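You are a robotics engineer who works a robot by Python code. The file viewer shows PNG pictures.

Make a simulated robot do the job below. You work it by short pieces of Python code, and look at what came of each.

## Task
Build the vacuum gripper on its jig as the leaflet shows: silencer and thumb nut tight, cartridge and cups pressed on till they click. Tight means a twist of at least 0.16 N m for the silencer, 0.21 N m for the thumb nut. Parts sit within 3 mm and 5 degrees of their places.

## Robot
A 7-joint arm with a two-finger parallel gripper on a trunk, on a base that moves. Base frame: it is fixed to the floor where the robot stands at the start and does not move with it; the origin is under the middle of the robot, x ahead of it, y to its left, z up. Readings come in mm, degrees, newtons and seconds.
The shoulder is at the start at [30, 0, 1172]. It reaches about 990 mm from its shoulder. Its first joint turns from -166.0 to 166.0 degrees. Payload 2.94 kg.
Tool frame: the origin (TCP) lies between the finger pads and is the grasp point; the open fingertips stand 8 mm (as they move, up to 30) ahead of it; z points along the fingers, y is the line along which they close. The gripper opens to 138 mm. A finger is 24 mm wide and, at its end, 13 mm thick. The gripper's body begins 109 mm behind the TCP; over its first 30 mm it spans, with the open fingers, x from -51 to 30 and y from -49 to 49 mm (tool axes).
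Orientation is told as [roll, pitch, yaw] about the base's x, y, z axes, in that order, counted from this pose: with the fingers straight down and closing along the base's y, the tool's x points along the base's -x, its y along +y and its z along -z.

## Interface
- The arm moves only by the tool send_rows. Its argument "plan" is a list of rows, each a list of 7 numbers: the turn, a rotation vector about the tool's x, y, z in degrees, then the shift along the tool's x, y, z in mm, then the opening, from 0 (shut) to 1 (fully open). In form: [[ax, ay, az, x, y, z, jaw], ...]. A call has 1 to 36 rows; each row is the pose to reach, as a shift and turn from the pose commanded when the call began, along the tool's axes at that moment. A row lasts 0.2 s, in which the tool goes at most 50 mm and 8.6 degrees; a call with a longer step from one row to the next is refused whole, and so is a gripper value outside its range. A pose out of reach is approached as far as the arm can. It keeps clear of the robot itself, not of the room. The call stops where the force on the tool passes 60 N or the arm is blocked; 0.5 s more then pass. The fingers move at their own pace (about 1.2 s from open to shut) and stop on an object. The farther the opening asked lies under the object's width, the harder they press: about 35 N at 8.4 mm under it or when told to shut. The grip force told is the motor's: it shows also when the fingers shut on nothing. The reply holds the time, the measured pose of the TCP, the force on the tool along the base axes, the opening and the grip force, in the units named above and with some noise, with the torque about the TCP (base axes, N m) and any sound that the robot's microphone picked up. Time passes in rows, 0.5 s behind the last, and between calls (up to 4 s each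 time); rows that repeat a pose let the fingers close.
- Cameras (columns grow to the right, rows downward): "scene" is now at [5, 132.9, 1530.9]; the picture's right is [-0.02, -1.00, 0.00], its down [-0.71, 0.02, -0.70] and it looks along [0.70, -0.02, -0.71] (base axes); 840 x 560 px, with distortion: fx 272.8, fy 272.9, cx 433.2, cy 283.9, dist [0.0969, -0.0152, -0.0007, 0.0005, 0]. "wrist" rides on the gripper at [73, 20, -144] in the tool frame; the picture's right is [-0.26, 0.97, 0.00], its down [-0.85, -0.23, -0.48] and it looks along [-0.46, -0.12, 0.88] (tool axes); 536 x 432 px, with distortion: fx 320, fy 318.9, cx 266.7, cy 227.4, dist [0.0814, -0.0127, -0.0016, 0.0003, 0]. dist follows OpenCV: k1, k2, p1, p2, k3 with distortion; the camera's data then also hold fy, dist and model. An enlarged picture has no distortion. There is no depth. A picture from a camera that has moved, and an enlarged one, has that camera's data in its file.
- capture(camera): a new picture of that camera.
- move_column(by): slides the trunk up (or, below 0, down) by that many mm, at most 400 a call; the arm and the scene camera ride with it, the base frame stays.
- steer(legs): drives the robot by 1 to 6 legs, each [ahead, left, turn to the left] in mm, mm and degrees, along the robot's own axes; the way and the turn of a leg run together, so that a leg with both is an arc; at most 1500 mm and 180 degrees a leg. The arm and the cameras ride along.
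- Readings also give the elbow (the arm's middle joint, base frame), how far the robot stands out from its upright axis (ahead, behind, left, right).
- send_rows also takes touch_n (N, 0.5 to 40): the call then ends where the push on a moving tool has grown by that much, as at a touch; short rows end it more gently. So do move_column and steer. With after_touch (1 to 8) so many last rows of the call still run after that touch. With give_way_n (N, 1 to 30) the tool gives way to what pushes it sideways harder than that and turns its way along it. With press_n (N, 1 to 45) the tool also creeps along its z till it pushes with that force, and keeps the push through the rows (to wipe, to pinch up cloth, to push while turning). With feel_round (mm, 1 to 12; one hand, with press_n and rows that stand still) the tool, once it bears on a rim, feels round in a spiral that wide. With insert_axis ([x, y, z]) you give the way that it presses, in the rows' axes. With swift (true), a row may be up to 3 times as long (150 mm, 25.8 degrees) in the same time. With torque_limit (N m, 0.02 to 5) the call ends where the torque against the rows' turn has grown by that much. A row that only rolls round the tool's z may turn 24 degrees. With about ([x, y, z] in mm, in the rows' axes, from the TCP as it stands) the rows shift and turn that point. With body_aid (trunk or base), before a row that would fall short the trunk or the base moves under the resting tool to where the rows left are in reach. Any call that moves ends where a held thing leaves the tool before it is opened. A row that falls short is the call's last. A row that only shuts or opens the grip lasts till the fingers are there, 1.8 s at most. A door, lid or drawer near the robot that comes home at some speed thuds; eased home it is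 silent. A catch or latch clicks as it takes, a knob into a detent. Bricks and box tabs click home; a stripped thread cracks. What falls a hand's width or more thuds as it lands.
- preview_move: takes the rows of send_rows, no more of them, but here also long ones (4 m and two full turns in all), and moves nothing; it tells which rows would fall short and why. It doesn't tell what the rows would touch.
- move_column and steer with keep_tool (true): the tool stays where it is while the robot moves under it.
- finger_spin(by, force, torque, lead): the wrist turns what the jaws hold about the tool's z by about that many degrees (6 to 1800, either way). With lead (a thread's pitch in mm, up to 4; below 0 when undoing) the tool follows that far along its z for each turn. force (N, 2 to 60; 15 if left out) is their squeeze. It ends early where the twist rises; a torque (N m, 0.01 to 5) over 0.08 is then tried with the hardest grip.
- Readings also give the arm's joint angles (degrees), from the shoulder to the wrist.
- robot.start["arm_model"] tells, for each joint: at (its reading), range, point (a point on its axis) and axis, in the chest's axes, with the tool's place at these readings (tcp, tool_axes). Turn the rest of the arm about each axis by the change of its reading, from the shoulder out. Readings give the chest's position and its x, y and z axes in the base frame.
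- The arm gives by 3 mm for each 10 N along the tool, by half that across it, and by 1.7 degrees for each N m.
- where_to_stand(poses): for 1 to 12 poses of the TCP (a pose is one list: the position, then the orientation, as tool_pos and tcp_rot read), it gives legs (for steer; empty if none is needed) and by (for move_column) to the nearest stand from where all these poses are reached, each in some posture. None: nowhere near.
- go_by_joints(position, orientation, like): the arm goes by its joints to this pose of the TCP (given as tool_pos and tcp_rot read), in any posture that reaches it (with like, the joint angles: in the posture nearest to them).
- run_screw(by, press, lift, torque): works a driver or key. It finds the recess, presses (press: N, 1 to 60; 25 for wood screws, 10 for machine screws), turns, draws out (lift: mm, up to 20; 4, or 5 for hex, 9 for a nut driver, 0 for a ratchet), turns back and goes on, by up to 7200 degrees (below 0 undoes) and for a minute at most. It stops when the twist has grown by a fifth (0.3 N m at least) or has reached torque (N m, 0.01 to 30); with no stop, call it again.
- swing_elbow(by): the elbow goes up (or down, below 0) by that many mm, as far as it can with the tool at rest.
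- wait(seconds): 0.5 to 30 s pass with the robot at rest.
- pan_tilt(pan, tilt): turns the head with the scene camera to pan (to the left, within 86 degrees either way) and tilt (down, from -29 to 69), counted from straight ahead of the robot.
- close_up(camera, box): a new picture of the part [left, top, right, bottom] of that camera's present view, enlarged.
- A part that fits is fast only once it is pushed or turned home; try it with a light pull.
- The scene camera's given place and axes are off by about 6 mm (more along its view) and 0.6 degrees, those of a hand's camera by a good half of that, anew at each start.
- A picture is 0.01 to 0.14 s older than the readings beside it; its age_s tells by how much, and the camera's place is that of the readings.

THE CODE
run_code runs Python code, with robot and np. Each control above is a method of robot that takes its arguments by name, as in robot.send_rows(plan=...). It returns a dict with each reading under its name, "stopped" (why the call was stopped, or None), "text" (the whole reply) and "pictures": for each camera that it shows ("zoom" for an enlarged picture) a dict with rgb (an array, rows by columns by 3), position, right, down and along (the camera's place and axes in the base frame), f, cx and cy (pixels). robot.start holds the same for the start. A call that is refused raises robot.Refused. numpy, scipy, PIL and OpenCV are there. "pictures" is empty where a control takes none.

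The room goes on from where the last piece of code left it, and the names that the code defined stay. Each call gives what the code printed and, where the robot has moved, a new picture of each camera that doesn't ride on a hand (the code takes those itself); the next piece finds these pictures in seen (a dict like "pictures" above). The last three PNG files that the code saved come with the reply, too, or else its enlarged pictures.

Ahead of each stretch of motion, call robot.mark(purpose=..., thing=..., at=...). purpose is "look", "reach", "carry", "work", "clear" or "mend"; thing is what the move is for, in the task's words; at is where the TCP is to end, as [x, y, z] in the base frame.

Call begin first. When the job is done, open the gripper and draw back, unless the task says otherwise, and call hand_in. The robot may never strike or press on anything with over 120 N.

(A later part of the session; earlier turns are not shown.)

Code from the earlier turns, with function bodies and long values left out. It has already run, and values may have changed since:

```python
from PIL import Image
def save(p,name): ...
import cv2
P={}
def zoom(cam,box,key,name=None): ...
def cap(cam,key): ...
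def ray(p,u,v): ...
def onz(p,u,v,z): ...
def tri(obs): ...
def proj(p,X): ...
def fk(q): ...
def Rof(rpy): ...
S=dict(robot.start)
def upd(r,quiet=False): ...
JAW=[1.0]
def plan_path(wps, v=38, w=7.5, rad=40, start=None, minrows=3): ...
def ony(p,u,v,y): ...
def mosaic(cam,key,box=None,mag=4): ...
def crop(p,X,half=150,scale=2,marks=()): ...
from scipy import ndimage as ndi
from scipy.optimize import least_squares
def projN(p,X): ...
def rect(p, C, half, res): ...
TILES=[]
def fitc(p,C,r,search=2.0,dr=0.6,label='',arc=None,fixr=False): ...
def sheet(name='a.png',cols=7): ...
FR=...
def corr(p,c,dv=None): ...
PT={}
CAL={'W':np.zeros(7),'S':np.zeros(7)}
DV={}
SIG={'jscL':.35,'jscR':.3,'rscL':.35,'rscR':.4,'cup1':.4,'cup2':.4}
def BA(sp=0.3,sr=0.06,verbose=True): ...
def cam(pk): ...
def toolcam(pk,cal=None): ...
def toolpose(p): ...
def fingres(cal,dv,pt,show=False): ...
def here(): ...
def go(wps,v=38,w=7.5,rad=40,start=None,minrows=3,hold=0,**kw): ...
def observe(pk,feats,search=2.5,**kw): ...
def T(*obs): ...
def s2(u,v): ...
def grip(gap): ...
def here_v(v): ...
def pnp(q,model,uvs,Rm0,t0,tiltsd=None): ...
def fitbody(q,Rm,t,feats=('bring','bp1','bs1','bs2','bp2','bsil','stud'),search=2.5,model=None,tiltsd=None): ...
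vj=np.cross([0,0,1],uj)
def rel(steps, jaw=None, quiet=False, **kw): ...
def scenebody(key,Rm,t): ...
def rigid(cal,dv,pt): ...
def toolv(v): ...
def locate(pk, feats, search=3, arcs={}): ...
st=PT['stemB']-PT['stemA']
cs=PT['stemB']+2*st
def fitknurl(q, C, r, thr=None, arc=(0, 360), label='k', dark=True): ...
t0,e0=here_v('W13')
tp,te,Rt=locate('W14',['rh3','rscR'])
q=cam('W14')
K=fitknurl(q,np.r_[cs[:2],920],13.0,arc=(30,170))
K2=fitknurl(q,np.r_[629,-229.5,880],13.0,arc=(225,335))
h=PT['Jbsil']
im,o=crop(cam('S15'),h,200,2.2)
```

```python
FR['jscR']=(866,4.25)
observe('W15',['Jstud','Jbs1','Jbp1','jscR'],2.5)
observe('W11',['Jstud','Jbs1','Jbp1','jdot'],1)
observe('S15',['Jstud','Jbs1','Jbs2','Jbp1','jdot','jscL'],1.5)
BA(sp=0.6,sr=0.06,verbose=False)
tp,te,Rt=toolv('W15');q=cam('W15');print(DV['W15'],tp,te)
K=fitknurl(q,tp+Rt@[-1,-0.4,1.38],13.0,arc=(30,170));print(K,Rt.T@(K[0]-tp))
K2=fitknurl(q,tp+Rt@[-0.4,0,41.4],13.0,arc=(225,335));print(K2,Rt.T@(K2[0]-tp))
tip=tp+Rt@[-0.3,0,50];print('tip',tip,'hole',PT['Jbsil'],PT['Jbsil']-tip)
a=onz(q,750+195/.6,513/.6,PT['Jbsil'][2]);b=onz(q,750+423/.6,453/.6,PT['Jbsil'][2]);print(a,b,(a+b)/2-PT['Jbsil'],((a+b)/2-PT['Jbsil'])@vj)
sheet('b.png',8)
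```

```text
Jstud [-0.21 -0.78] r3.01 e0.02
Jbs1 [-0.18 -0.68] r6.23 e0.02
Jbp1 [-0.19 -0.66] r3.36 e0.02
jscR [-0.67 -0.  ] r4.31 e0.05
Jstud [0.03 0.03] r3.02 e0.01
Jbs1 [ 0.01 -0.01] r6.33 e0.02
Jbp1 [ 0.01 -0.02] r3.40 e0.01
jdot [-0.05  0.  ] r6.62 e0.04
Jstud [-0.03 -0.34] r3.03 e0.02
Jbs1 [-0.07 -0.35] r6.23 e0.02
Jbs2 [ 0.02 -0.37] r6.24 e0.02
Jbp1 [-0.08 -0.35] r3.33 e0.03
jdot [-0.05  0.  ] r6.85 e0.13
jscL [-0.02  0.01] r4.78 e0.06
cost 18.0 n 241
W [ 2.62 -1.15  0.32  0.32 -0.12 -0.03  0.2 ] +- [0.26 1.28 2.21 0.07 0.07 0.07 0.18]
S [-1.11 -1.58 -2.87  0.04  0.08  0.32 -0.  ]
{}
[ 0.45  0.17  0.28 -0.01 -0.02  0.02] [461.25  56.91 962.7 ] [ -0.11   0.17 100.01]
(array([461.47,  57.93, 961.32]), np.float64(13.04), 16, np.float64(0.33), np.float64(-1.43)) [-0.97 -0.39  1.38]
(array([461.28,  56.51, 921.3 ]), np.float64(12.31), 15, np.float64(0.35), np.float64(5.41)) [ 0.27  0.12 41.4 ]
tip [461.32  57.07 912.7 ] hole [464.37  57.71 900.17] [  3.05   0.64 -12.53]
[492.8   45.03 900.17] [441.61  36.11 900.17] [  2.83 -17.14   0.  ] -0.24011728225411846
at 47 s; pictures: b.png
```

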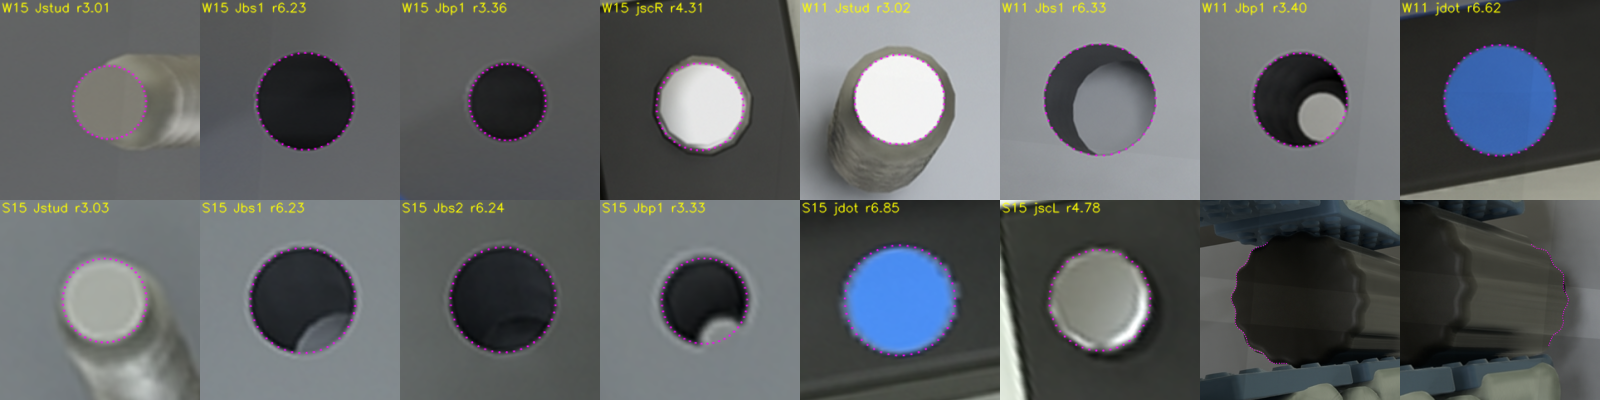

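```python
rel([[1.1,0.3,-3],[2.0,0.5,-7.5],[2.0,0.5,-10]])
def endcheck(pk):
    mosaic('wrist',pk,[180,70,380,390],5)
    tp,te,Rt=locate(pk,['Jstud','Jbs1','Jbp1','jscR']);return tp,te,Rt
tp,te,Rt=endcheck('W16')
tip=tp+Rt@[-0.3,0,50];print('tip',tip,'hole',PT['Jbsil'],PT['Jbsil']-tip);sheet('b.png')
```

```text
clock: 47.7 | tool_pos: [463.7, 57.2, 952.7] | tcp_rot: [-0.1, 0.1, 100.1] | force: [-0.7, 0.5, -1.5] | ft_torque: [-0.05, -0.02, -0.06] | finger_gap: 27.0 | grasp_force: 34.9 | joint angles: [-26.1, 12.5, -0.6, 138.5, 0.0, 28.9, -64.4] | joints allow a turn about the tool's z of: [300.0, -170.0]
cam-tool [464.97  56.91 953.62] [-0.21  0.12 99.98]
W16 dv [-1.13  0.    0.41 -0.04  0.03  0.08] max res (sd) 0.6
tool [463.67  56.83 953.98] [ -0.18   0.15 100.06]
tip [463.79  57.02 903.98] hole [464.37  57.71 900.17] [ 0.57  0.7  -3.82]
at 48 s; pictures: scene, b.png
```

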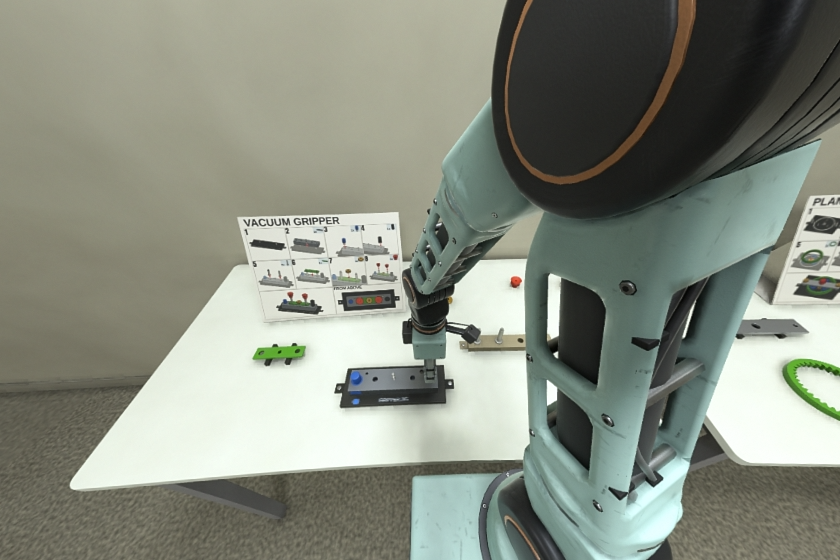

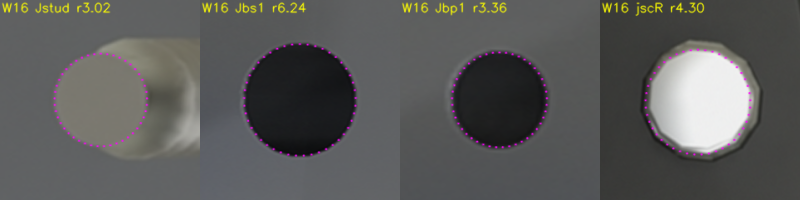

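```python
rel([[0.4,0.65,0]]*7,press_n=5)
tp,te,Rt=endcheck('W17')
tip=tp+Rt@[-0.3,0,50];print('tip',tip,'hole',PT['Jbsil'],PT['Jbsil']-tip)
K=fitknurl(cam('W17'),tp+Rt@[-1,-0.4,1.38],13.0,arc=(30,170));print(K,Rt.T@(K[0]-tp));sheet('b.png')
```

```text
clock: 49.4 | tool_pos: [463.1, 58.1, 944.1] | tcp_rot: [-0.2, 0.0, 100.1] | force: [0.3, -0.8, -1.4] | mean force: [0.08, -0.64, 1.02] | ft_torque: [0.01, 0.0, -0.03] | finger_gap: 27.0 | grasp_force: 34.8 | joint angles: [-26.0, 13.9, -0.5, 138.6, 0.0, 27.3, -64.4] | joints allow a turn about the tool's z of: [300.0, -170.0]
cam-tool [464.82  57.03 944.78] [ -0.18  -0.01 100.06]
W17 dv [-0.43  0.41  0.32 -0.01 -0.   -0.  ] max res (sd) 0.4
tool [464.4   57.42 945.09] [ -0.18  -0.   100.06]
tip [464.5   57.75 895.09] hole [464.37  57.71 900.17] [-0.14 -0.03  5.08]
(array([464.52,  58.42, 943.71]), np.float64(13.01), 16, np.float64(0.36), np.float64(-1.59)) [-0.96 -0.29  1.38]
at 49 s; pictures: scene, b.png
```

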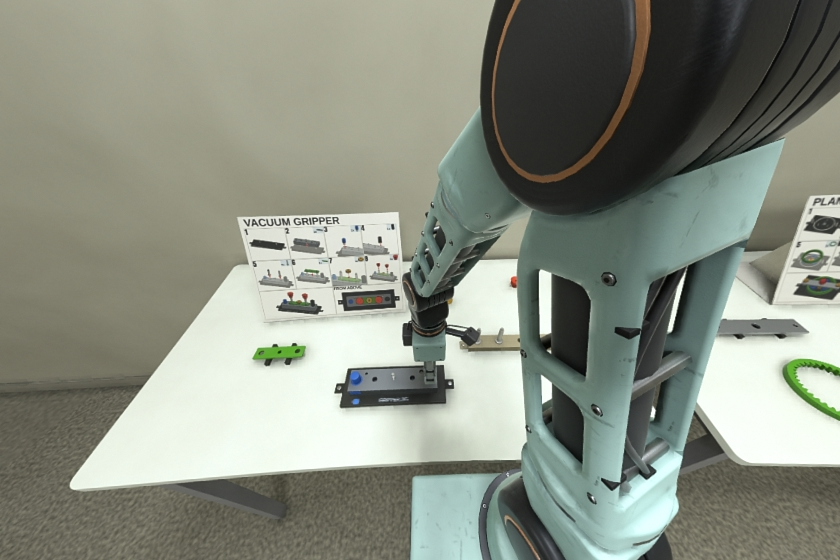

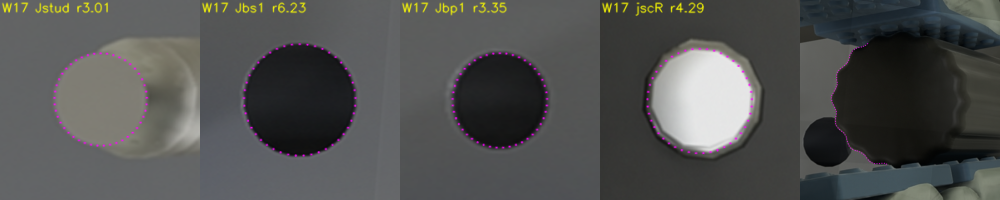

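```python
robot.mark(purpose='work',thing='silencer',at=[464.4,57.6,941.5])
def turnrows(A,step=20,jaw=None,dz=0):
    n=int(np.ceil(abs(A)/step+1));k=np.arange(n);sp=np.minimum(1,np.minimum((k+1)/2,(n-k)/2));s=np.cumsum(sp)/sp.sum()
    return [[0,0,float(A*x),0,0,float(dz*x),JAW[0] if jaw is None else jaw/138.] for x in s]
rows=turnrows(220);print(len(rows),robot.preview_move(plan=rows)['text'])
try:
    r=upd(robot.send_rows(plan=rows,press_n=5,torque_limit=0.15,about=[-0.4,-0.05,0]))
except robot.Refused as e:
    print('refused',e)
print(here())
mosaic('wrist','W18',[0,0,536,390],5)
Image.fromarray(P['W18']['rgb']).resize((1072,864),Image.LANCZOS).save('a.png')
```

```text
12 every row is in reach
clock: 52.3 | tool_pos: [463.7, 57.8, 943.9] | tcp_rot: [0.0, 0.2, -119.9] | force: [0.0, -1.1, 3.8] | ft_torque: [0.04, 0.23, 0.04] | finger_gap: 27.0 | grasp_force: 34.9 | joint angles: [-68.3, 19.9, -46.6, 138.5, 28.9, 30.8, 128.2] | joints allow a turn about the tool's z of: [80.0, -360.0]
(array([464.41,  57.67, 944.52]), array([  0.  ,   0.07, 240.03]))
at 52 s; pictures: scene, a.png
```

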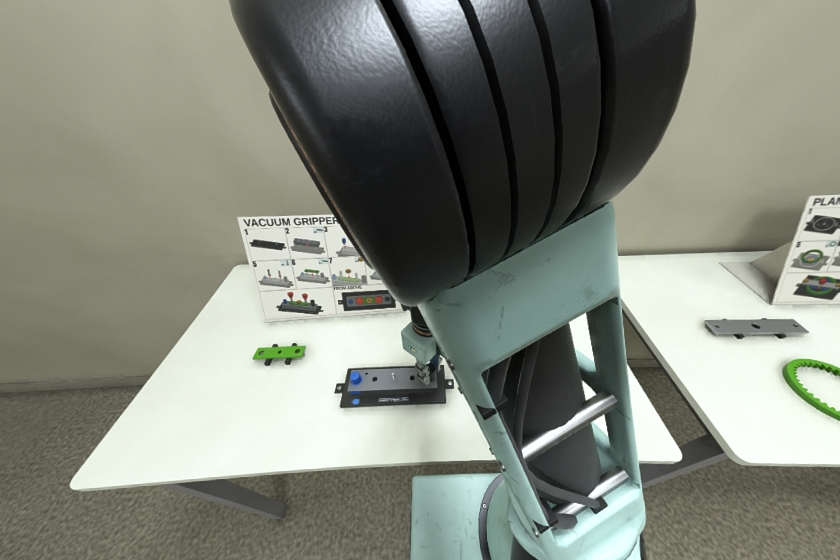

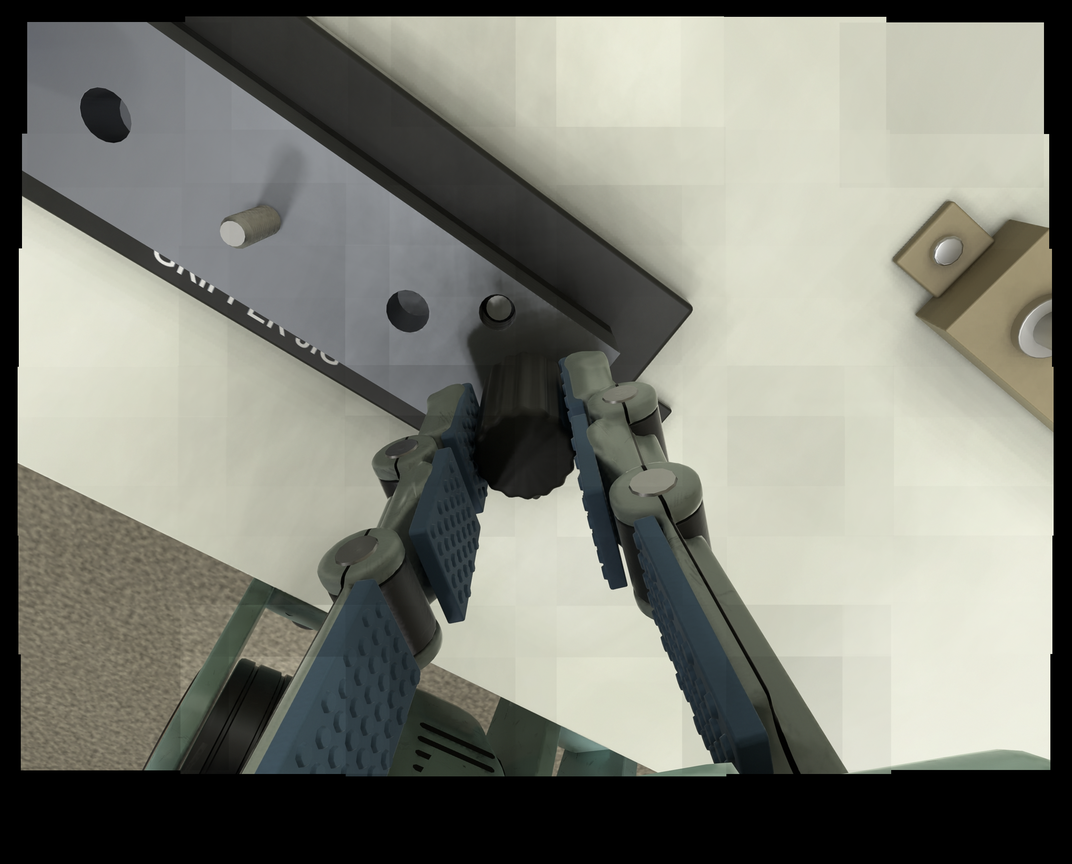

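```python
FR['rscL']=(866,4.3)
observe('W18',['Jstud','Jbs1','Jbs2','Jbp2','rscL'],3)
observe('W17',['Jstud','Jbs1','Jbp1','jscR'],1)
BA(sp=0.6,sr=0.06,verbose=False)
for v in('W17','W18'):
    tp,te,Rt=toolv(v);print(DV[v],tp,te,tp[2]-PT['Jbsil'][2],Rt.T@(PT['Jbsil']-tp))
K=fitknurl(cam('W18'),tp+Rt@[-1,-0.4,1.38],13.0,arc=(170,310));print(K,Rt.T@(K[0]-tp),PT['Jbsil']);sheet('b.png',5)
```

```text
Jstud [-0.04 -0.05] r3.01 e0.01
Jbs1 [-0.01 -0.02] r6.31 e0.02
Jbs2 [-0.08 -0.13] r6.32 e0.02
Jbp2 [-0.09 -0.19] r5.38 e0.02
rscL [-0.18 -1.06] r4.27 e0.05
Jstud [ 0.03 -0.04] r3.01 e0.02
Jbs1 [0.01 0.03] r6.23 e0.02
Jbp1 [-0.03  0.01] r3.35 e0.02
jscR [-0.08  0.01] r4.29 e0.05
cost 20.0 n 259
W [ 2.63 -1.12  0.41  0.33 -0.12 -0.04  0.18] +- [0.23 1.22 2.19 0.06 0.06 0.06 0.17]
S [-1.12 -1.63 -2.89  0.04  0.08  0.31  0.01]
{('S0', 'rscL'): array([0.36, 0.24])}
[-0.29  0.27  0.24  0.01  0.01 -0.  ] [464.52  57.32 945.02] [ -0.17  -0.02 100.06] 44.97066425021637 [-0.32  0.14 44.97]
[ 0.08  0.04 -0.34  0.02 -0.    0.04] [464.53  57.72 944.16] [  -0.01    0.08 -119.93] 44.10526728957586 [-0.17 -0.02 44.11]
(array([463.82,  57.04, 942.78]), np.float64(13.01), 16, np.float64(0.34), np.float64(3.71)) [-0.94 -0.28  1.38] [464.46  57.64 900.05]
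at 52 s; pictures: b.png
```

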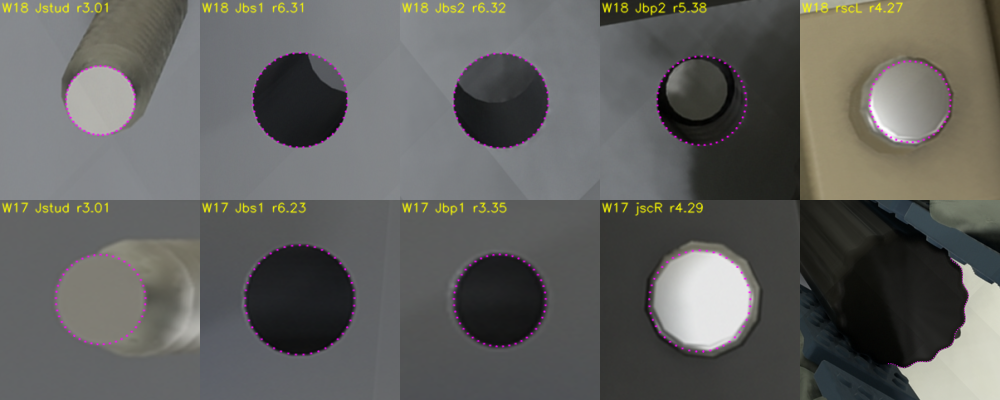

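```python
def stroke(back,fwd,gapopen,gapshut=0,press=3,tl=0.1,step=20):
    rows=[[0,0,0,0,0,0,gapopen/138.]]+turnrows(-back,22,gapopen,-1.2)
    rows.append(rows[-1][:6]+[gapshut/138.])
    upd(robot.send_rows(plan=rows));JAW[0]=gapshut/138.
    return upd(robot.send_rows(plan=turnrows(fwd,step),press_n=press,torque_limit=tl))
r=stroke(290,230,36)
mosaic('wrist','W19',[0,0,536,390],5)
Image.fromarray(P['W19']['rgb']).resize((1072,864),Image.LANCZOS).save('a.png')
tp,te,Rt=locate('W19',['Jstud','Jbs2','Jbp2'])
K=fitknurl(cam('W19'),np.r_[PT['Jbsil'][:2],942],13.0,arc=(te[2]-70,te[2]+70));print(K,Rt.T@(K[0]-tp),PT['Jbsil']);sheet('b.png',5)
```

```text
clock: 56.9 | tool_pos: [463.6, 57.9, 943.7] | tcp_rot: [0.1, 0.1, 170.3] | force: [0.3, -1.8, -0.5] | ft_torque: [-0.03, 0.03, 0.0] | finger_gap: 27.0 | grasp_force: 34.8 | joint angles: [-8.4, 15.1, 18.6, 138.4, -10.5, 27.7, -124.5] | joints allow a turn about the tool's z of: [360.0, -100.0]
clock: 60.1 | tool_pos: [463.7, 57.0, 942.6] | tcp_rot: [0.0, -0.2, -59.9] | force: [1.0, -3.7, 0.9] | ft_torque: [-0.02, 0.01, 0.01] | finger_gap: 27.0 | grasp_force: 34.3 | joint angles: [-52.5, 16.4, -28.9, 138.5, 16.5, 28.1, 80.0] | joints allow a turn about the tool's z of: [140.0, -330.0]
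W19 dv [-0.42 -0.19  1.06 -0.03  0.02 -0.03] max res (sd) 0.6
tool [464.6   57.48 942.75] [  0.05  -0.09 -60.  ]
(array([464.6 ,  57.12, 942.  ]), np.float64(12.99), 16, np.float64(0.36), np.float64(-2.02)) [-0.32 -0.18  0.75] [464.46  57.64 900.05]
at 60 s; pictures: scene, a.png, b.png
```

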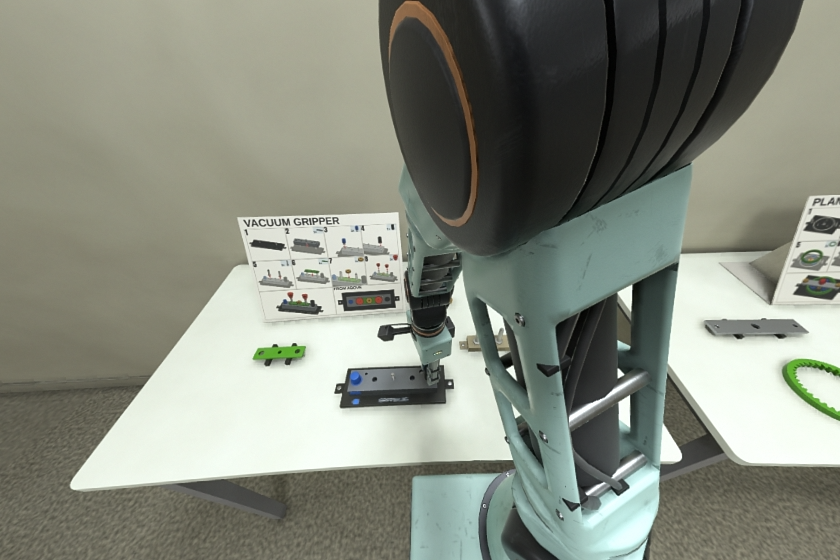

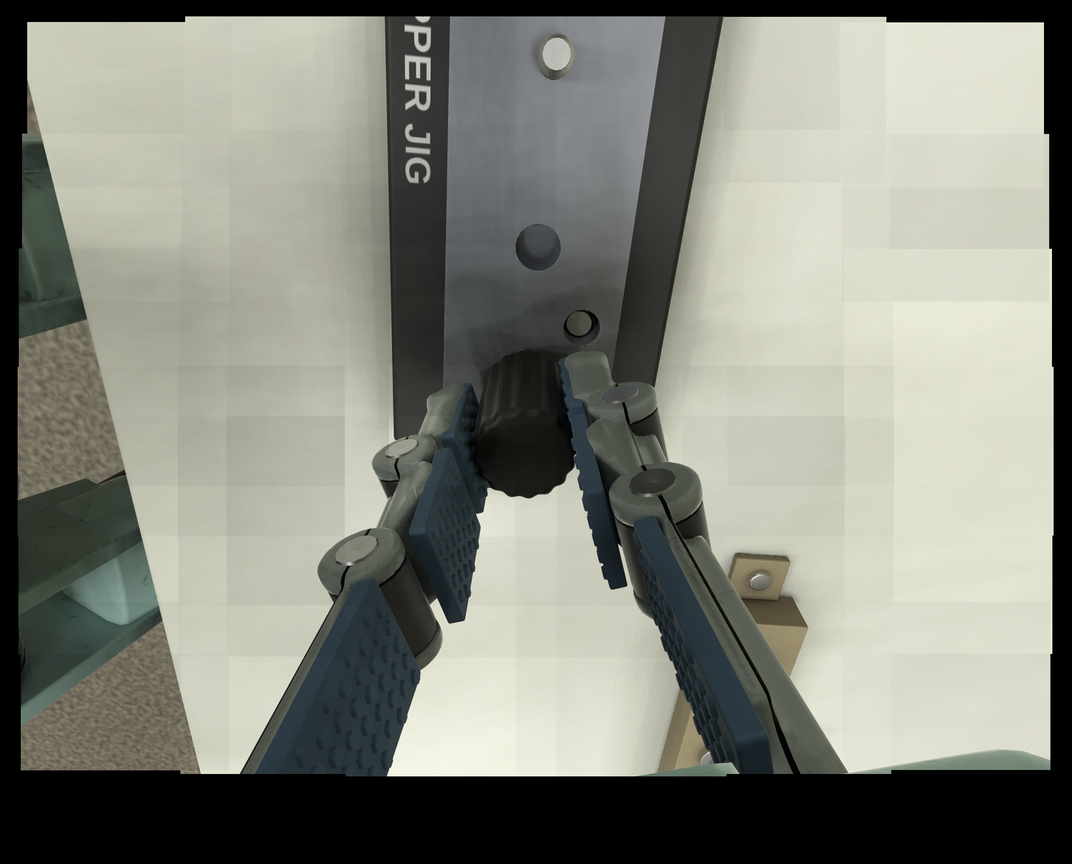

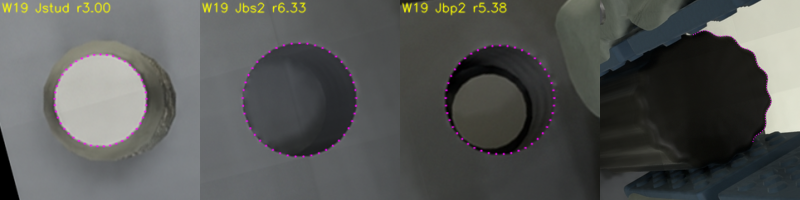

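```python
print(fitknurl(cam('W19'),PT['Jbsil'],13.0,arc=(te[2]+125,te[2]+240)));TILES.clear()
r=upd(robot.finger_spin(by=900,force=15,torque=0.22,lead=1.5))
print(r['text'])
JAW[0]=S['finger_gap']/138
mosaic('wrist','W20',[0,0,536,390],5)
Image.fromarray(P['W20']['rgb']).resize((1072,864),Image.LANCZOS).save('a.png')
```

```text
(array([467.03,  55.63, 900.05]), np.float64(15.54), 15, np.float64(0.31), np.float64(-10.71))
clock: 87.7 | tool_pos: [463.3, 57.3, 939.8] | tcp_rot: [0.0, -0.7, -78.4] | force: [0.1, 0.5, 0.7] | mean force: [0.31, 0.21, 0.14] | ft_torque: [-0.01, 0.02, 0.0] | finger_gap: 39.0 | grasp_force: 0.1 | joint angles: [-57.5, 17.8, -33.9, 138.5, 19.6, 28.2, 96.0] | fingers rolled: 611.0 | strokes: 6 | stopped: the twist at the wrist rose to the torque asked for
clock: 87.7
tool_pos: [463.3, 57.3, 939.8]
tcp_rot: [0.0, -0.7, -78.4]
force: [0.1, 0.5, 0.7]
mean force: [0.31, 0.21, 0.14]
ft_torque: [-0.01, 0.02, 0.0]
finger_gap: 39.0
grasp_force: 0.1
joint angles: [-57.5, 17.8, -33.9, 138.5, 19.6, 28.2, 96.0]
elbow: [278.5, -2.8, 1509.6]
trunk travel left (down, up): [-392.0, 62.0]
robot x, y, heading: [181.4, -131.7, 10.2]
stands out: [359.0, 283.0, 283.0, 283.0]
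chest position: [180.2, -130.5, 1171.4]
chest axes: [[0.9844, 0.1758, 0.0], [-0.1758, 0.9844, 0.0], [0.0, 0.0, 1.0]]
head pan, tilt: [-1.4, 45.4]
fingers rolled: 611.0
strokes: 6
stopped: the twist at the wrist rose to the torque asked for
at 88 s; pictures: scene, a.png
```

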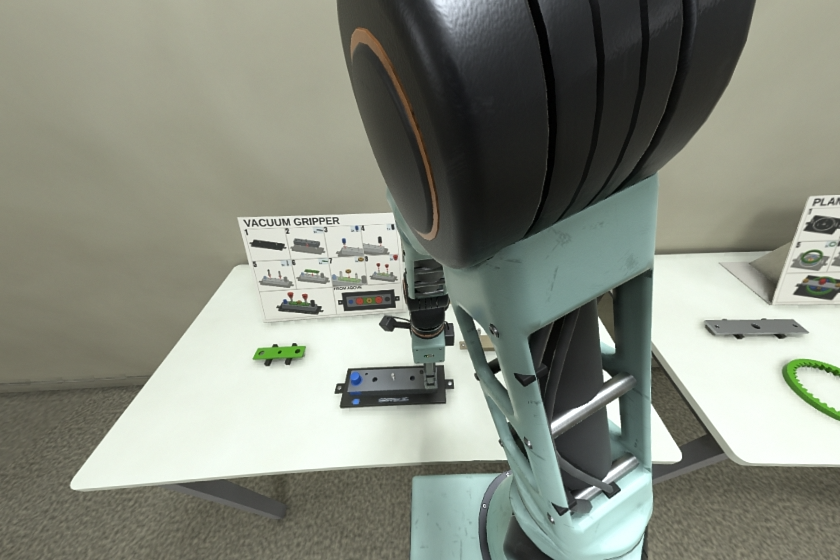

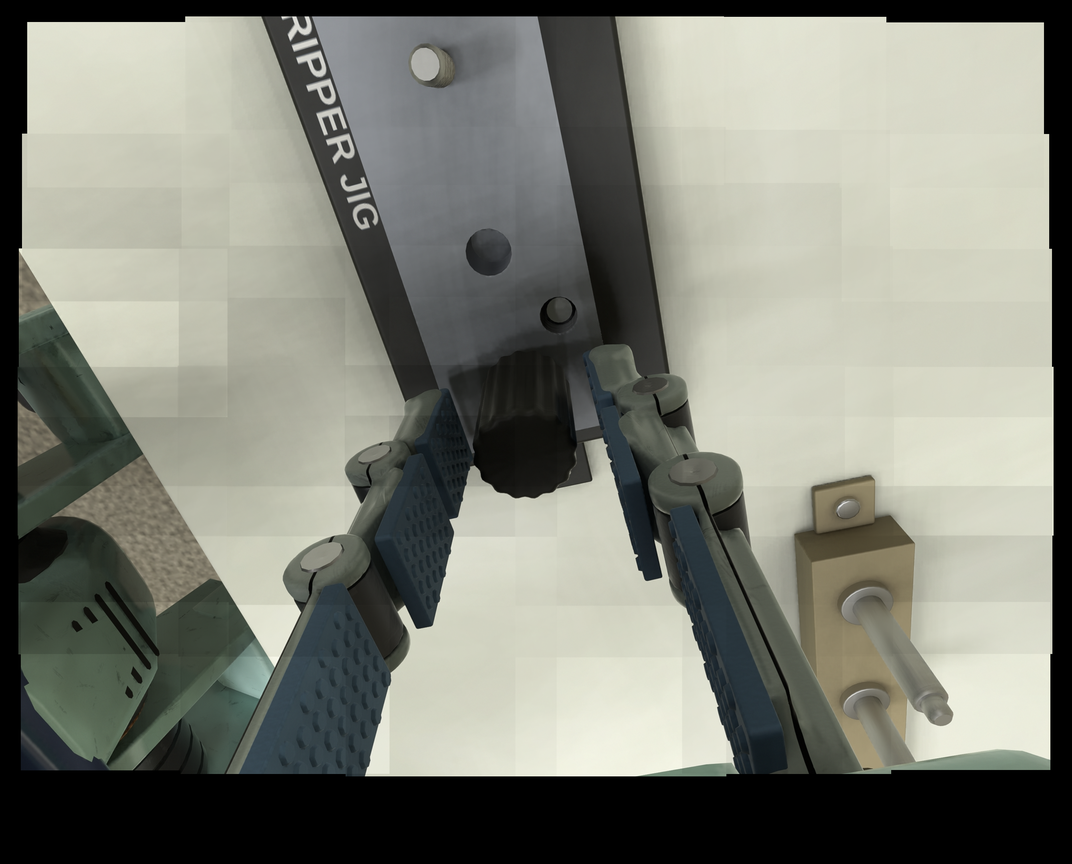

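```python
observe('W20',['Jstud','Jbs2','Jbp2','rscL','stemA'],3)
observe('W19',['Jstud','Jbs2','Jbp2','rscL'],1.5)
BA(sp=0.6,sr=0.06,verbose=False)
tp,te,Rt=toolv('W20');print(tp,te)
K=fitknurl(cam('W20'),PT['Jbsil']+[0,0,40],13.0,arc=(te[2]-90,te[2]+90));print(K,PT['Jbsil']);sheet('b.png',5)
a=PT['stemA'];print(a,PT['stemB'])
robot.mark(purpose='reach',thing='stem',at=[float(a[0]),float(a[1]),930])
if np.linalg.norm((K[0]-PT['Jbsil'])[:2])<0.7:
    go([([tp[0],tp[1],985],-60,40),([a[0],a[1],990],95,34),([a[0],a[1],965],100.1,34)],rad=[18,10],w=8,start=(tp,te*[.7,.7,1]))
    mosaic('wrist','W21',[150,0,380,300],5)
    Image.fromarray(P['W21']['rgb'][:1500,750:1900]).resize((690,900),Image.LANCZOS).save('a.png')
```

```text
Jstud [ 0.62 -0.41] r3.00 e0.01
Jbs2 [ 0.68 -0.24] r6.32 e0.02
Jbp2 [ 0.64 -0.21] r5.36 e0.02
rscL [ 0.92 -0.41] r4.44 e0.05
stemA [0.26 0.58] r2.76 e0.02
Jstud [-0.03 -0.04] r3.00 e0.01
Jbs2 [0.01 0.05] r6.33 e0.02
Jbp2 [ 0.02 -0.  ] r5.38 e0.02
rscL [-0.34 -0.86] r4.45 e0.06
cost 24.8 n 277
W [ 2.59 -1.07  0.3   0.34 -0.12 -0.03  0.19] +- [0.21 1.21 2.17 0.06 0.06 0.06 0.16]
S [-1.2  -1.77 -2.74  0.03  0.09  0.31  0.01]
{('S0', 'rscL'): array([0.42, 0.22]), ('W19', 'rscL'): array([ 0.48, -0.24])}
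[464.58  57.51 939.85] [  0.06  -0.7  -78.53]
(array([464.63,  57.34, 939.94]), np.float64(12.89), 16, np.float64(0.34), np.float64(7.51)) [464.63  57.65 899.94]
[596.1  -52.78 938.66] [ 606.65 -111.98  938.94]
clock: 93.2 | tool_pos: [594.5, -50.3, 966.8] | tcp_rot: [0.1, 0.3, 100.5] | force: [0.5, 0.5, -0.3] | ft_torque: [0.02, -0.02, 0.0] | finger_gap: 33.4 | grasp_force: 0.0 | joint angles: [-10.8, 20.2, -11.3, 123.2, 5.9, 37.2, -95.0] | joints allow a turn about the tool's z of: [320.0, -140.0]
cam-tool [596.14 -51.41 966.08] [  0.16   0.45 100.49]
at 93 s; pictures: scene, b.png, a.png
```

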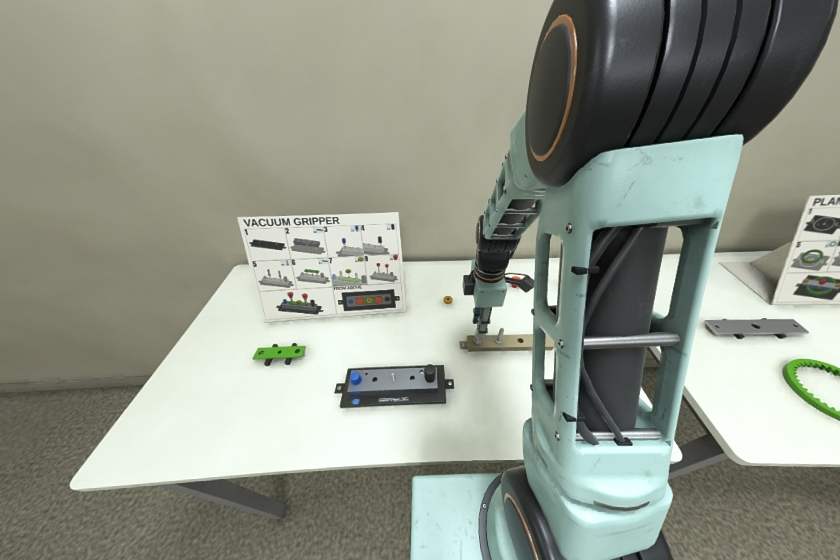

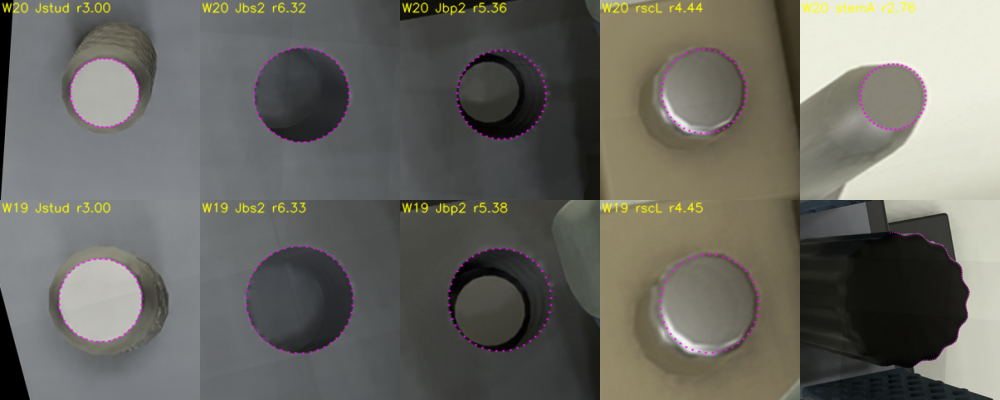

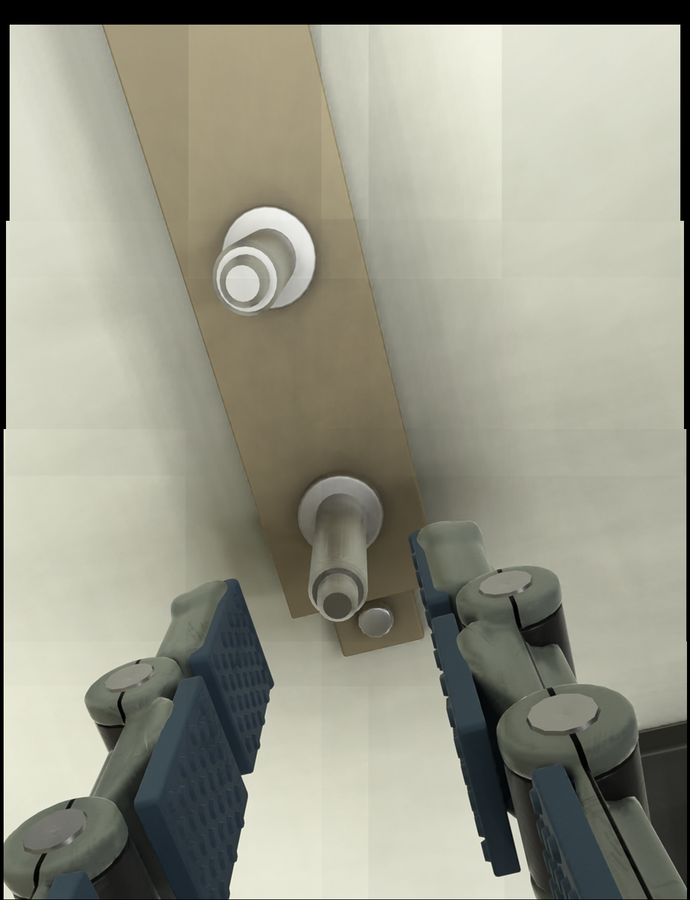

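```python
for s_ in'AB':PT['fl'+s_]=np.r_[PT['stem'+s_][:2],883.6];FR['fl'+s_]=(883.6,10.15);SIG['fl'+s_]=0.15
tp,te,Rt=locate('W21',['stemA','stemB','flA','flB'],arcs={'flA':[(140,400)],'flB':[(130,330)]})
a=PT['stemA']
go([([a[0]-0.3,a[1],931],100.2,27)],v=16,start=(tp,te*[.8,.8,1]))
grip(0)
mosaic('wrist','W22',[170,0,370,300],5)
tp,te,Rt=locate('W22',['stemB','flB'],arcs={'flB':[(130,330)]});q=cam('W22')
C1=fitc(q,np.r_[tp[:2],938.7],2.8,2,0.2,'top');C2=fitc(q,np.r_[tp[:2],883.6],10.15,2,0.2,'fl',arc=[(190,350)]);print(C1,C2)
print(Rt.T@(C1[0]-tp),Rt.T@(C2[0]-tp))
sheet('b.png',8);im,o=crop(q,np.r_[a[:2],910],300,1.4);Image.fromarray(im).save('a.png')
```

```text
W21 dv [-0.25  0.3   0.78  0.03 -0.01 -0.  ] max res (sd) 0.6
tool [595.93 -51.04 966.9 ] [  0.14   0.42 100.49]
clock: 94.7 | tool_pos: [593.9, -52.5, 930.7] | tcp_rot: [-0.3, -0.3, 100.0] | force: [0.4, 0.7, 0.2] | ft_torque: [-0.02, 0.0, 0.01] | finger_gap: 26.1 | grasp_force: 0.0 | joint angles: [-8.7, 24.6, -9.7, 124.6, 8.1, 31.0, -96.8] | joints allow a turn about the tool's z of: [320.0, -140.0]
cam-tool [596.34 -53.27 931.26] [-0.34 -0.19 99.92]
clock: 95.5 | tool_pos: [593.9, -52.5, 930.6] | tcp_rot: [-0.4, -0.1, 100.0] | force: [0.1, -0.2, 0.2] | mean force: [0.12, -0.24, 0.06] | ft_torque: [-0.01, 0.01, -0.01] | finger_gap: 12.0 | grasp_force: 34.7 | joint angles: [-8.7, 24.6, -9.7, 124.6, 8.1, 31.0, -96.8] | joints allow a turn about the tool's z of: [320.0, -140.0]
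W22 dv [-0.92  0.72 -0.08 -0.   -0.    0.  ] max res (sd) 0.5
tool [595.44 -52.66 931.08] [-0.34 -0.19 99.92]
(array([595.7 , -52.91, 938.7 ]), np.float64(2.800061337465538), np.float64(0.018069625936019327)) (array([595.91, -52.44, 883.6 ]), np.float64(10.65704948362892), np.float64(0.04167566935279993))
[ 0.27 -0.26 -7.62] [ 0.02 -0.21 47.48]
at 96 s; pictures: scene, b.png, a.png
```

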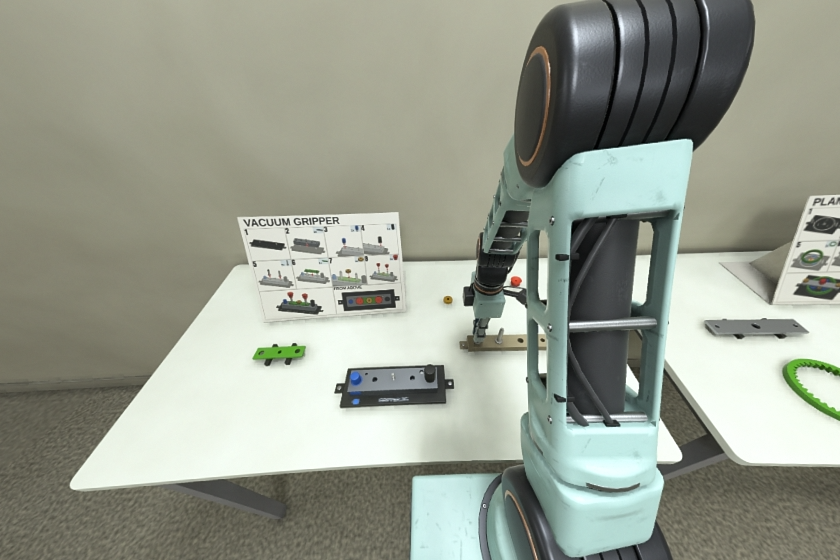

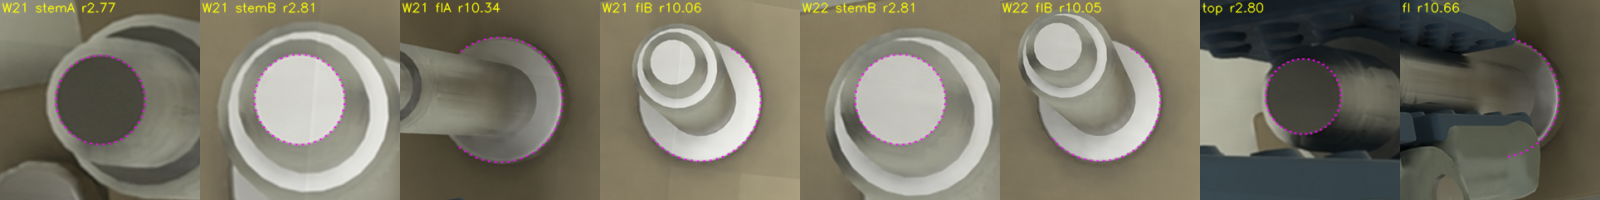

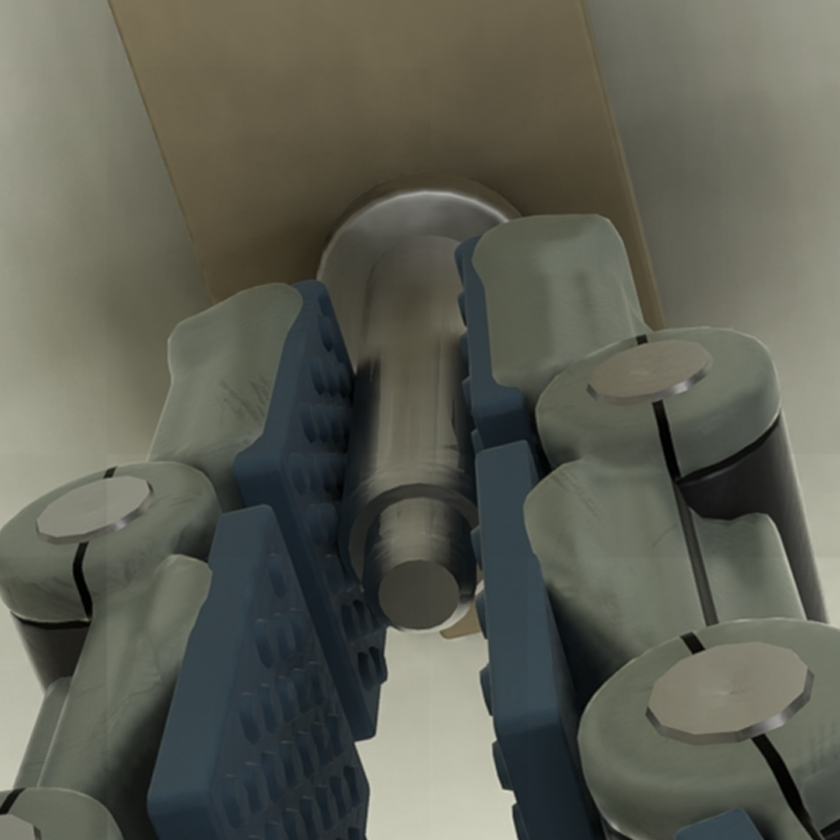

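```python
h=PT['Jbs1'];print(h)
robot.mark(purpose='carry',thing='stem',at=[float(h[0]),float(h[1]),951])
go([([tp[0],tp[1],1000],100.1,None),([h[0]+.5,h[1],1008],100.1,None),([h[0]+.5,h[1],974],100.1,None)],rad=[30,16],start=(tp,te*[.5,.5,1]))
mosaic('wrist','W23',[130,0,400,330],5)
Image.fromarray(P['W23']['rgb'][:1650,650:2000]).resize((810,990),Image.LANCZOS).save('a.png')
tp,te,Rt=locate('W23',['Jstud','Jbs2','Jbp2']);q=cam('W23')
def steminhand(q,tp,Rt,hole,z0=-7.62,L=63):
    C1=fitc(q,tp+Rt@[0,0,z0],2.8,1.5,0.2,'top');C2=fitc(q,tp+Rt@[0,0,z0+58.2],10.5,1.2,0,'fl',arc=[(205,335)],fixr=True)
    print('in hand',Rt.T@(C1[0]-tp),Rt.T@(C2[0]-tp),C1[1])
    tip=tp+Rt@[0,-0.15,L];print('tip',tip,'to hole',hole-tip)
steminhand(q,tp,Rt,h);sheet('b.png')
```

```text
[441.54 188.2  899.87]
clock: 98.4 | tool_pos: [441.2, 187.0, 971.9] | tcp_rot: [0.1, -0.2, 100.0] | force: [-0.1, -0.8, -0.5] | ft_torque: [-0.01, -0.03, 0.02] | finger_gap: 12.0 | grasp_force: 34.5 | joint angles: [-43.3, 18.6, -0.1, 123.9, 0.4, 37.4, -47.0] | joints allow a turn about the tool's z of: [280.0, -180.0]
cam-tool [441.88 186.6  972.25] [ 0.08 -0.21 99.86]
code16:35: RuntimeWarning: divide by zero encountered in divide
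  wgt=np.maximum(a-0.7*a.max(0),0)+1e-12;tt=(wgt*t[:,None]).sum(0)/wgt.sum(0);st=np.sqrt(np.minimum(a.max(0)/np.median(a.max(0)),1))
code16:35: RuntimeWarning: invalid value encountered in divide
  wgt=np.maximum(a-0.7*a.max(0),0)+1e-12;tt=(wgt*t[:,None]).sum(0)/wgt.sum(0);st=np.sqrt(np.minimum(a.max(0)/np.median(a.max(0)),1))
Traceback (most recent call last):
  File "code50", line 6, in <module>
    tp,te,Rt=locate('W23',['Jstud','Jbs2','Jbp2']);q=cam('W23')
             ~~~~~~^^^^^^^^^^^^^^^^^^^^^^^^^^^^^^^
  File "code33", line 7, in locate
    C,rr,e=fitc(q,PT[f],FR[f][1],sr,0.25,pk+' '+f,arc=arcs.get(f));uv[f]=projN(q,C)
           ~~~~^^^^^^^^^^^^^^^^^^^^^^^^^^^^^^^^^^^^^^^^^^^^^^^^^^^
  File "code16", line 37, in fitc
    sol=least_squares(lambda q:np.r_[st*(np.hypot(ex-q[0],ey-q[1])-(r/res if fixr else q[2])),1e-3*(q[2]-r/res)],[ox,oy,R],loss='cauchy',f_scale=max(0.5,0.3*px/res));ox,oy,R=sol.x
ValueError: Residuals are not finite in the initial point.
at 98 s; pictures: scene, a.png
```

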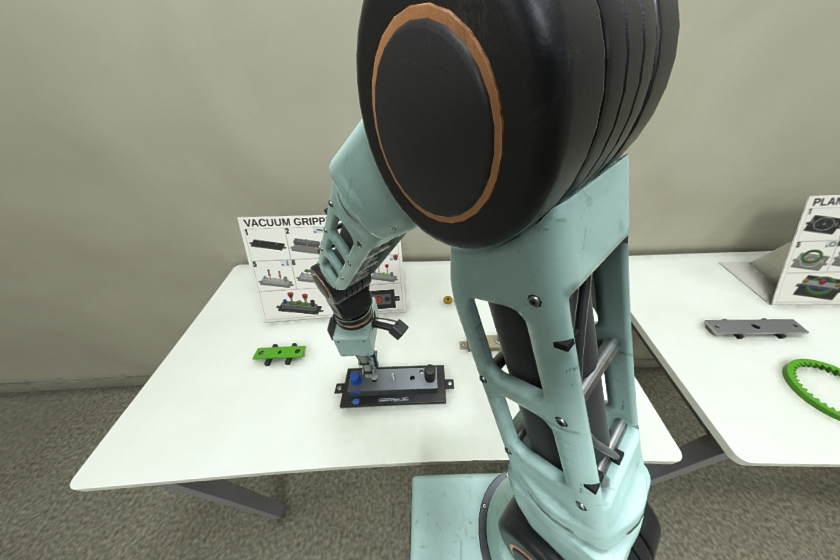

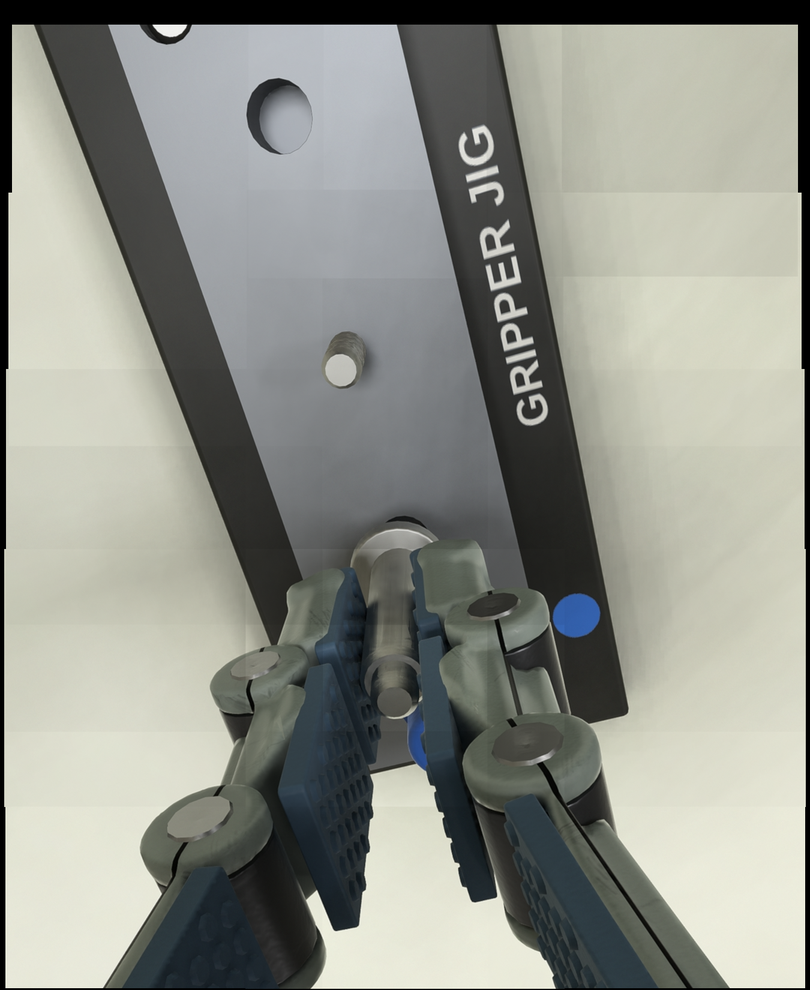

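```python
TILES.clear()
tp,te,Rt=locate('W23',['Jstud','Jbs2','jdot']);q=cam('W23')
def steminhand(q,tp,Rt,hole,z0=-7.62,L=63):
    C1=fitc(q,tp+Rt@[0,0,z0],2.8,1.5,0.2,'top');C2=fitc(q,tp+Rt@[0,0,z0+58.2],10.5,1.2,0,'fl',arc=[(205,335)],fixr=True)
    print('in hand',Rt.T@(C1[0]-tp),Rt.T@(C2[0]-tp),C1[1])
    tip=tp+Rt@[0,-0.15,L];print('tip',tip,'to hole',hole-tip)
steminhand(q,tp,Rt,h);sheet('b.png')
```

```text
W23 dv [ 0.46 -0.27  0.96  0.04  0.1   0.27] max res (sd) 1.8
tool [441.74 186.47 973.26] [  0.16  -0.27 100.13]
in hand [ 0.25 -0.24 -7.62] [-0.95 -0.43 50.58] 2.8113118174724505
tip [441.66 186.76 910.26] to hole [ -0.12   1.44 -10.39]
at 98 s; pictures: b.png
```

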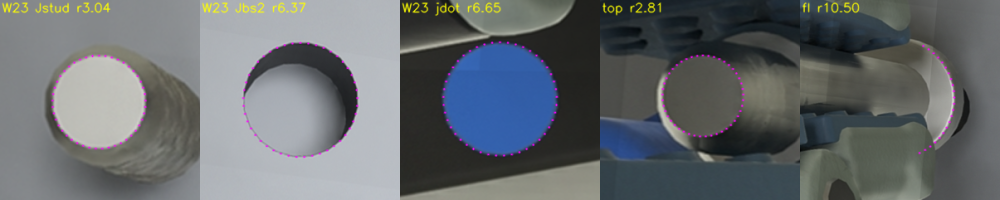

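```python
rel([[0,0.7,-3],[0,1.3,-7]])
mosaic('scene','S24',[240,310,490,420],6)
def locS(pk,feats):
    DV.pop(pk,None);q=cam(pk);uv={f:projN(q,fitc(q,PT[f],{'jscL':4.75,'jscR':4.6,'jdot':6.85}.get(f,FR[f][1]),2,0.25,f)[0]) for f in feats}
    def fun(x):
        q=corr(P[pk],CAL['S'],x);X=np.array([PT[f] for f in feats])
        return np.r_[((projN(q,X)-np.array([uv[f] for f in feats]))*((X-q['position'])@q['along'])[:,None]/q['f']/0.12).ravel(),x/[.8,.8,.8,.03,.03,.03]]
    DV[pk]=least_squares(fun,np.zeros(6),loss='soft_l1',f_scale=2).x;print(DV[pk])
locS('S24',['jscL','jscR','jdot','pL','pC','pR'])
for f in('Jstud','Jbs2','Jbp2'):print(f,fitc(cam('S24'),PT[f],FR[f][1],1,0.25,f)[0]-PT[f])
mosaic('wrist','W24',[170,0,370,300],5)
tp,te,Rt=locate('W24',['Jstud','Jbs2']);steminhand(cam('W24'),tp,Rt,h);sheet('b.png')
```

```text
clock: 99.1 | tool_pos: [439.9, 188.6, 965.5] | tcp_rot: [0.1, -0.1, 100.0] | force: [0.1, 0.0, -0.5] | ft_torque: [-0.05, 0.0, 0.0] | finger_gap: 12.0 | grasp_force: 34.9 | joint angles: [-43.4, 19.6, -0.1, 123.9, 0.3, 36.6, -46.8] | joints allow a turn about the tool's z of: [270.0, -180.0]
cam-tool [441.91 187.91 965.93] [  0.13  -0.06 100.02]
[ 0.05  0.15 -0.01 -0.01  0.   -0.  ]
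Jstud [-0.74  0.37  0.  ]
Jbs2 [-0.68  0.27  0.  ]
Jbp2 [-0.57  0.25  0.  ]
W24 dv [-0.21  0.22 -0.06  0.01  0.02 -0.02] max res (sd) 0.3
tool [441.68 188.15 965.88] [  0.14  -0.07 100.  ]
in hand [ 0.27 -0.24 -7.62] [-0.93 -0.45 50.58] 2.8104903152688454
tip [441.66 188.22 902.88] to hole [-0.12 -0.02 -3.01]
at 99 s; pictures: scene, b.png
```

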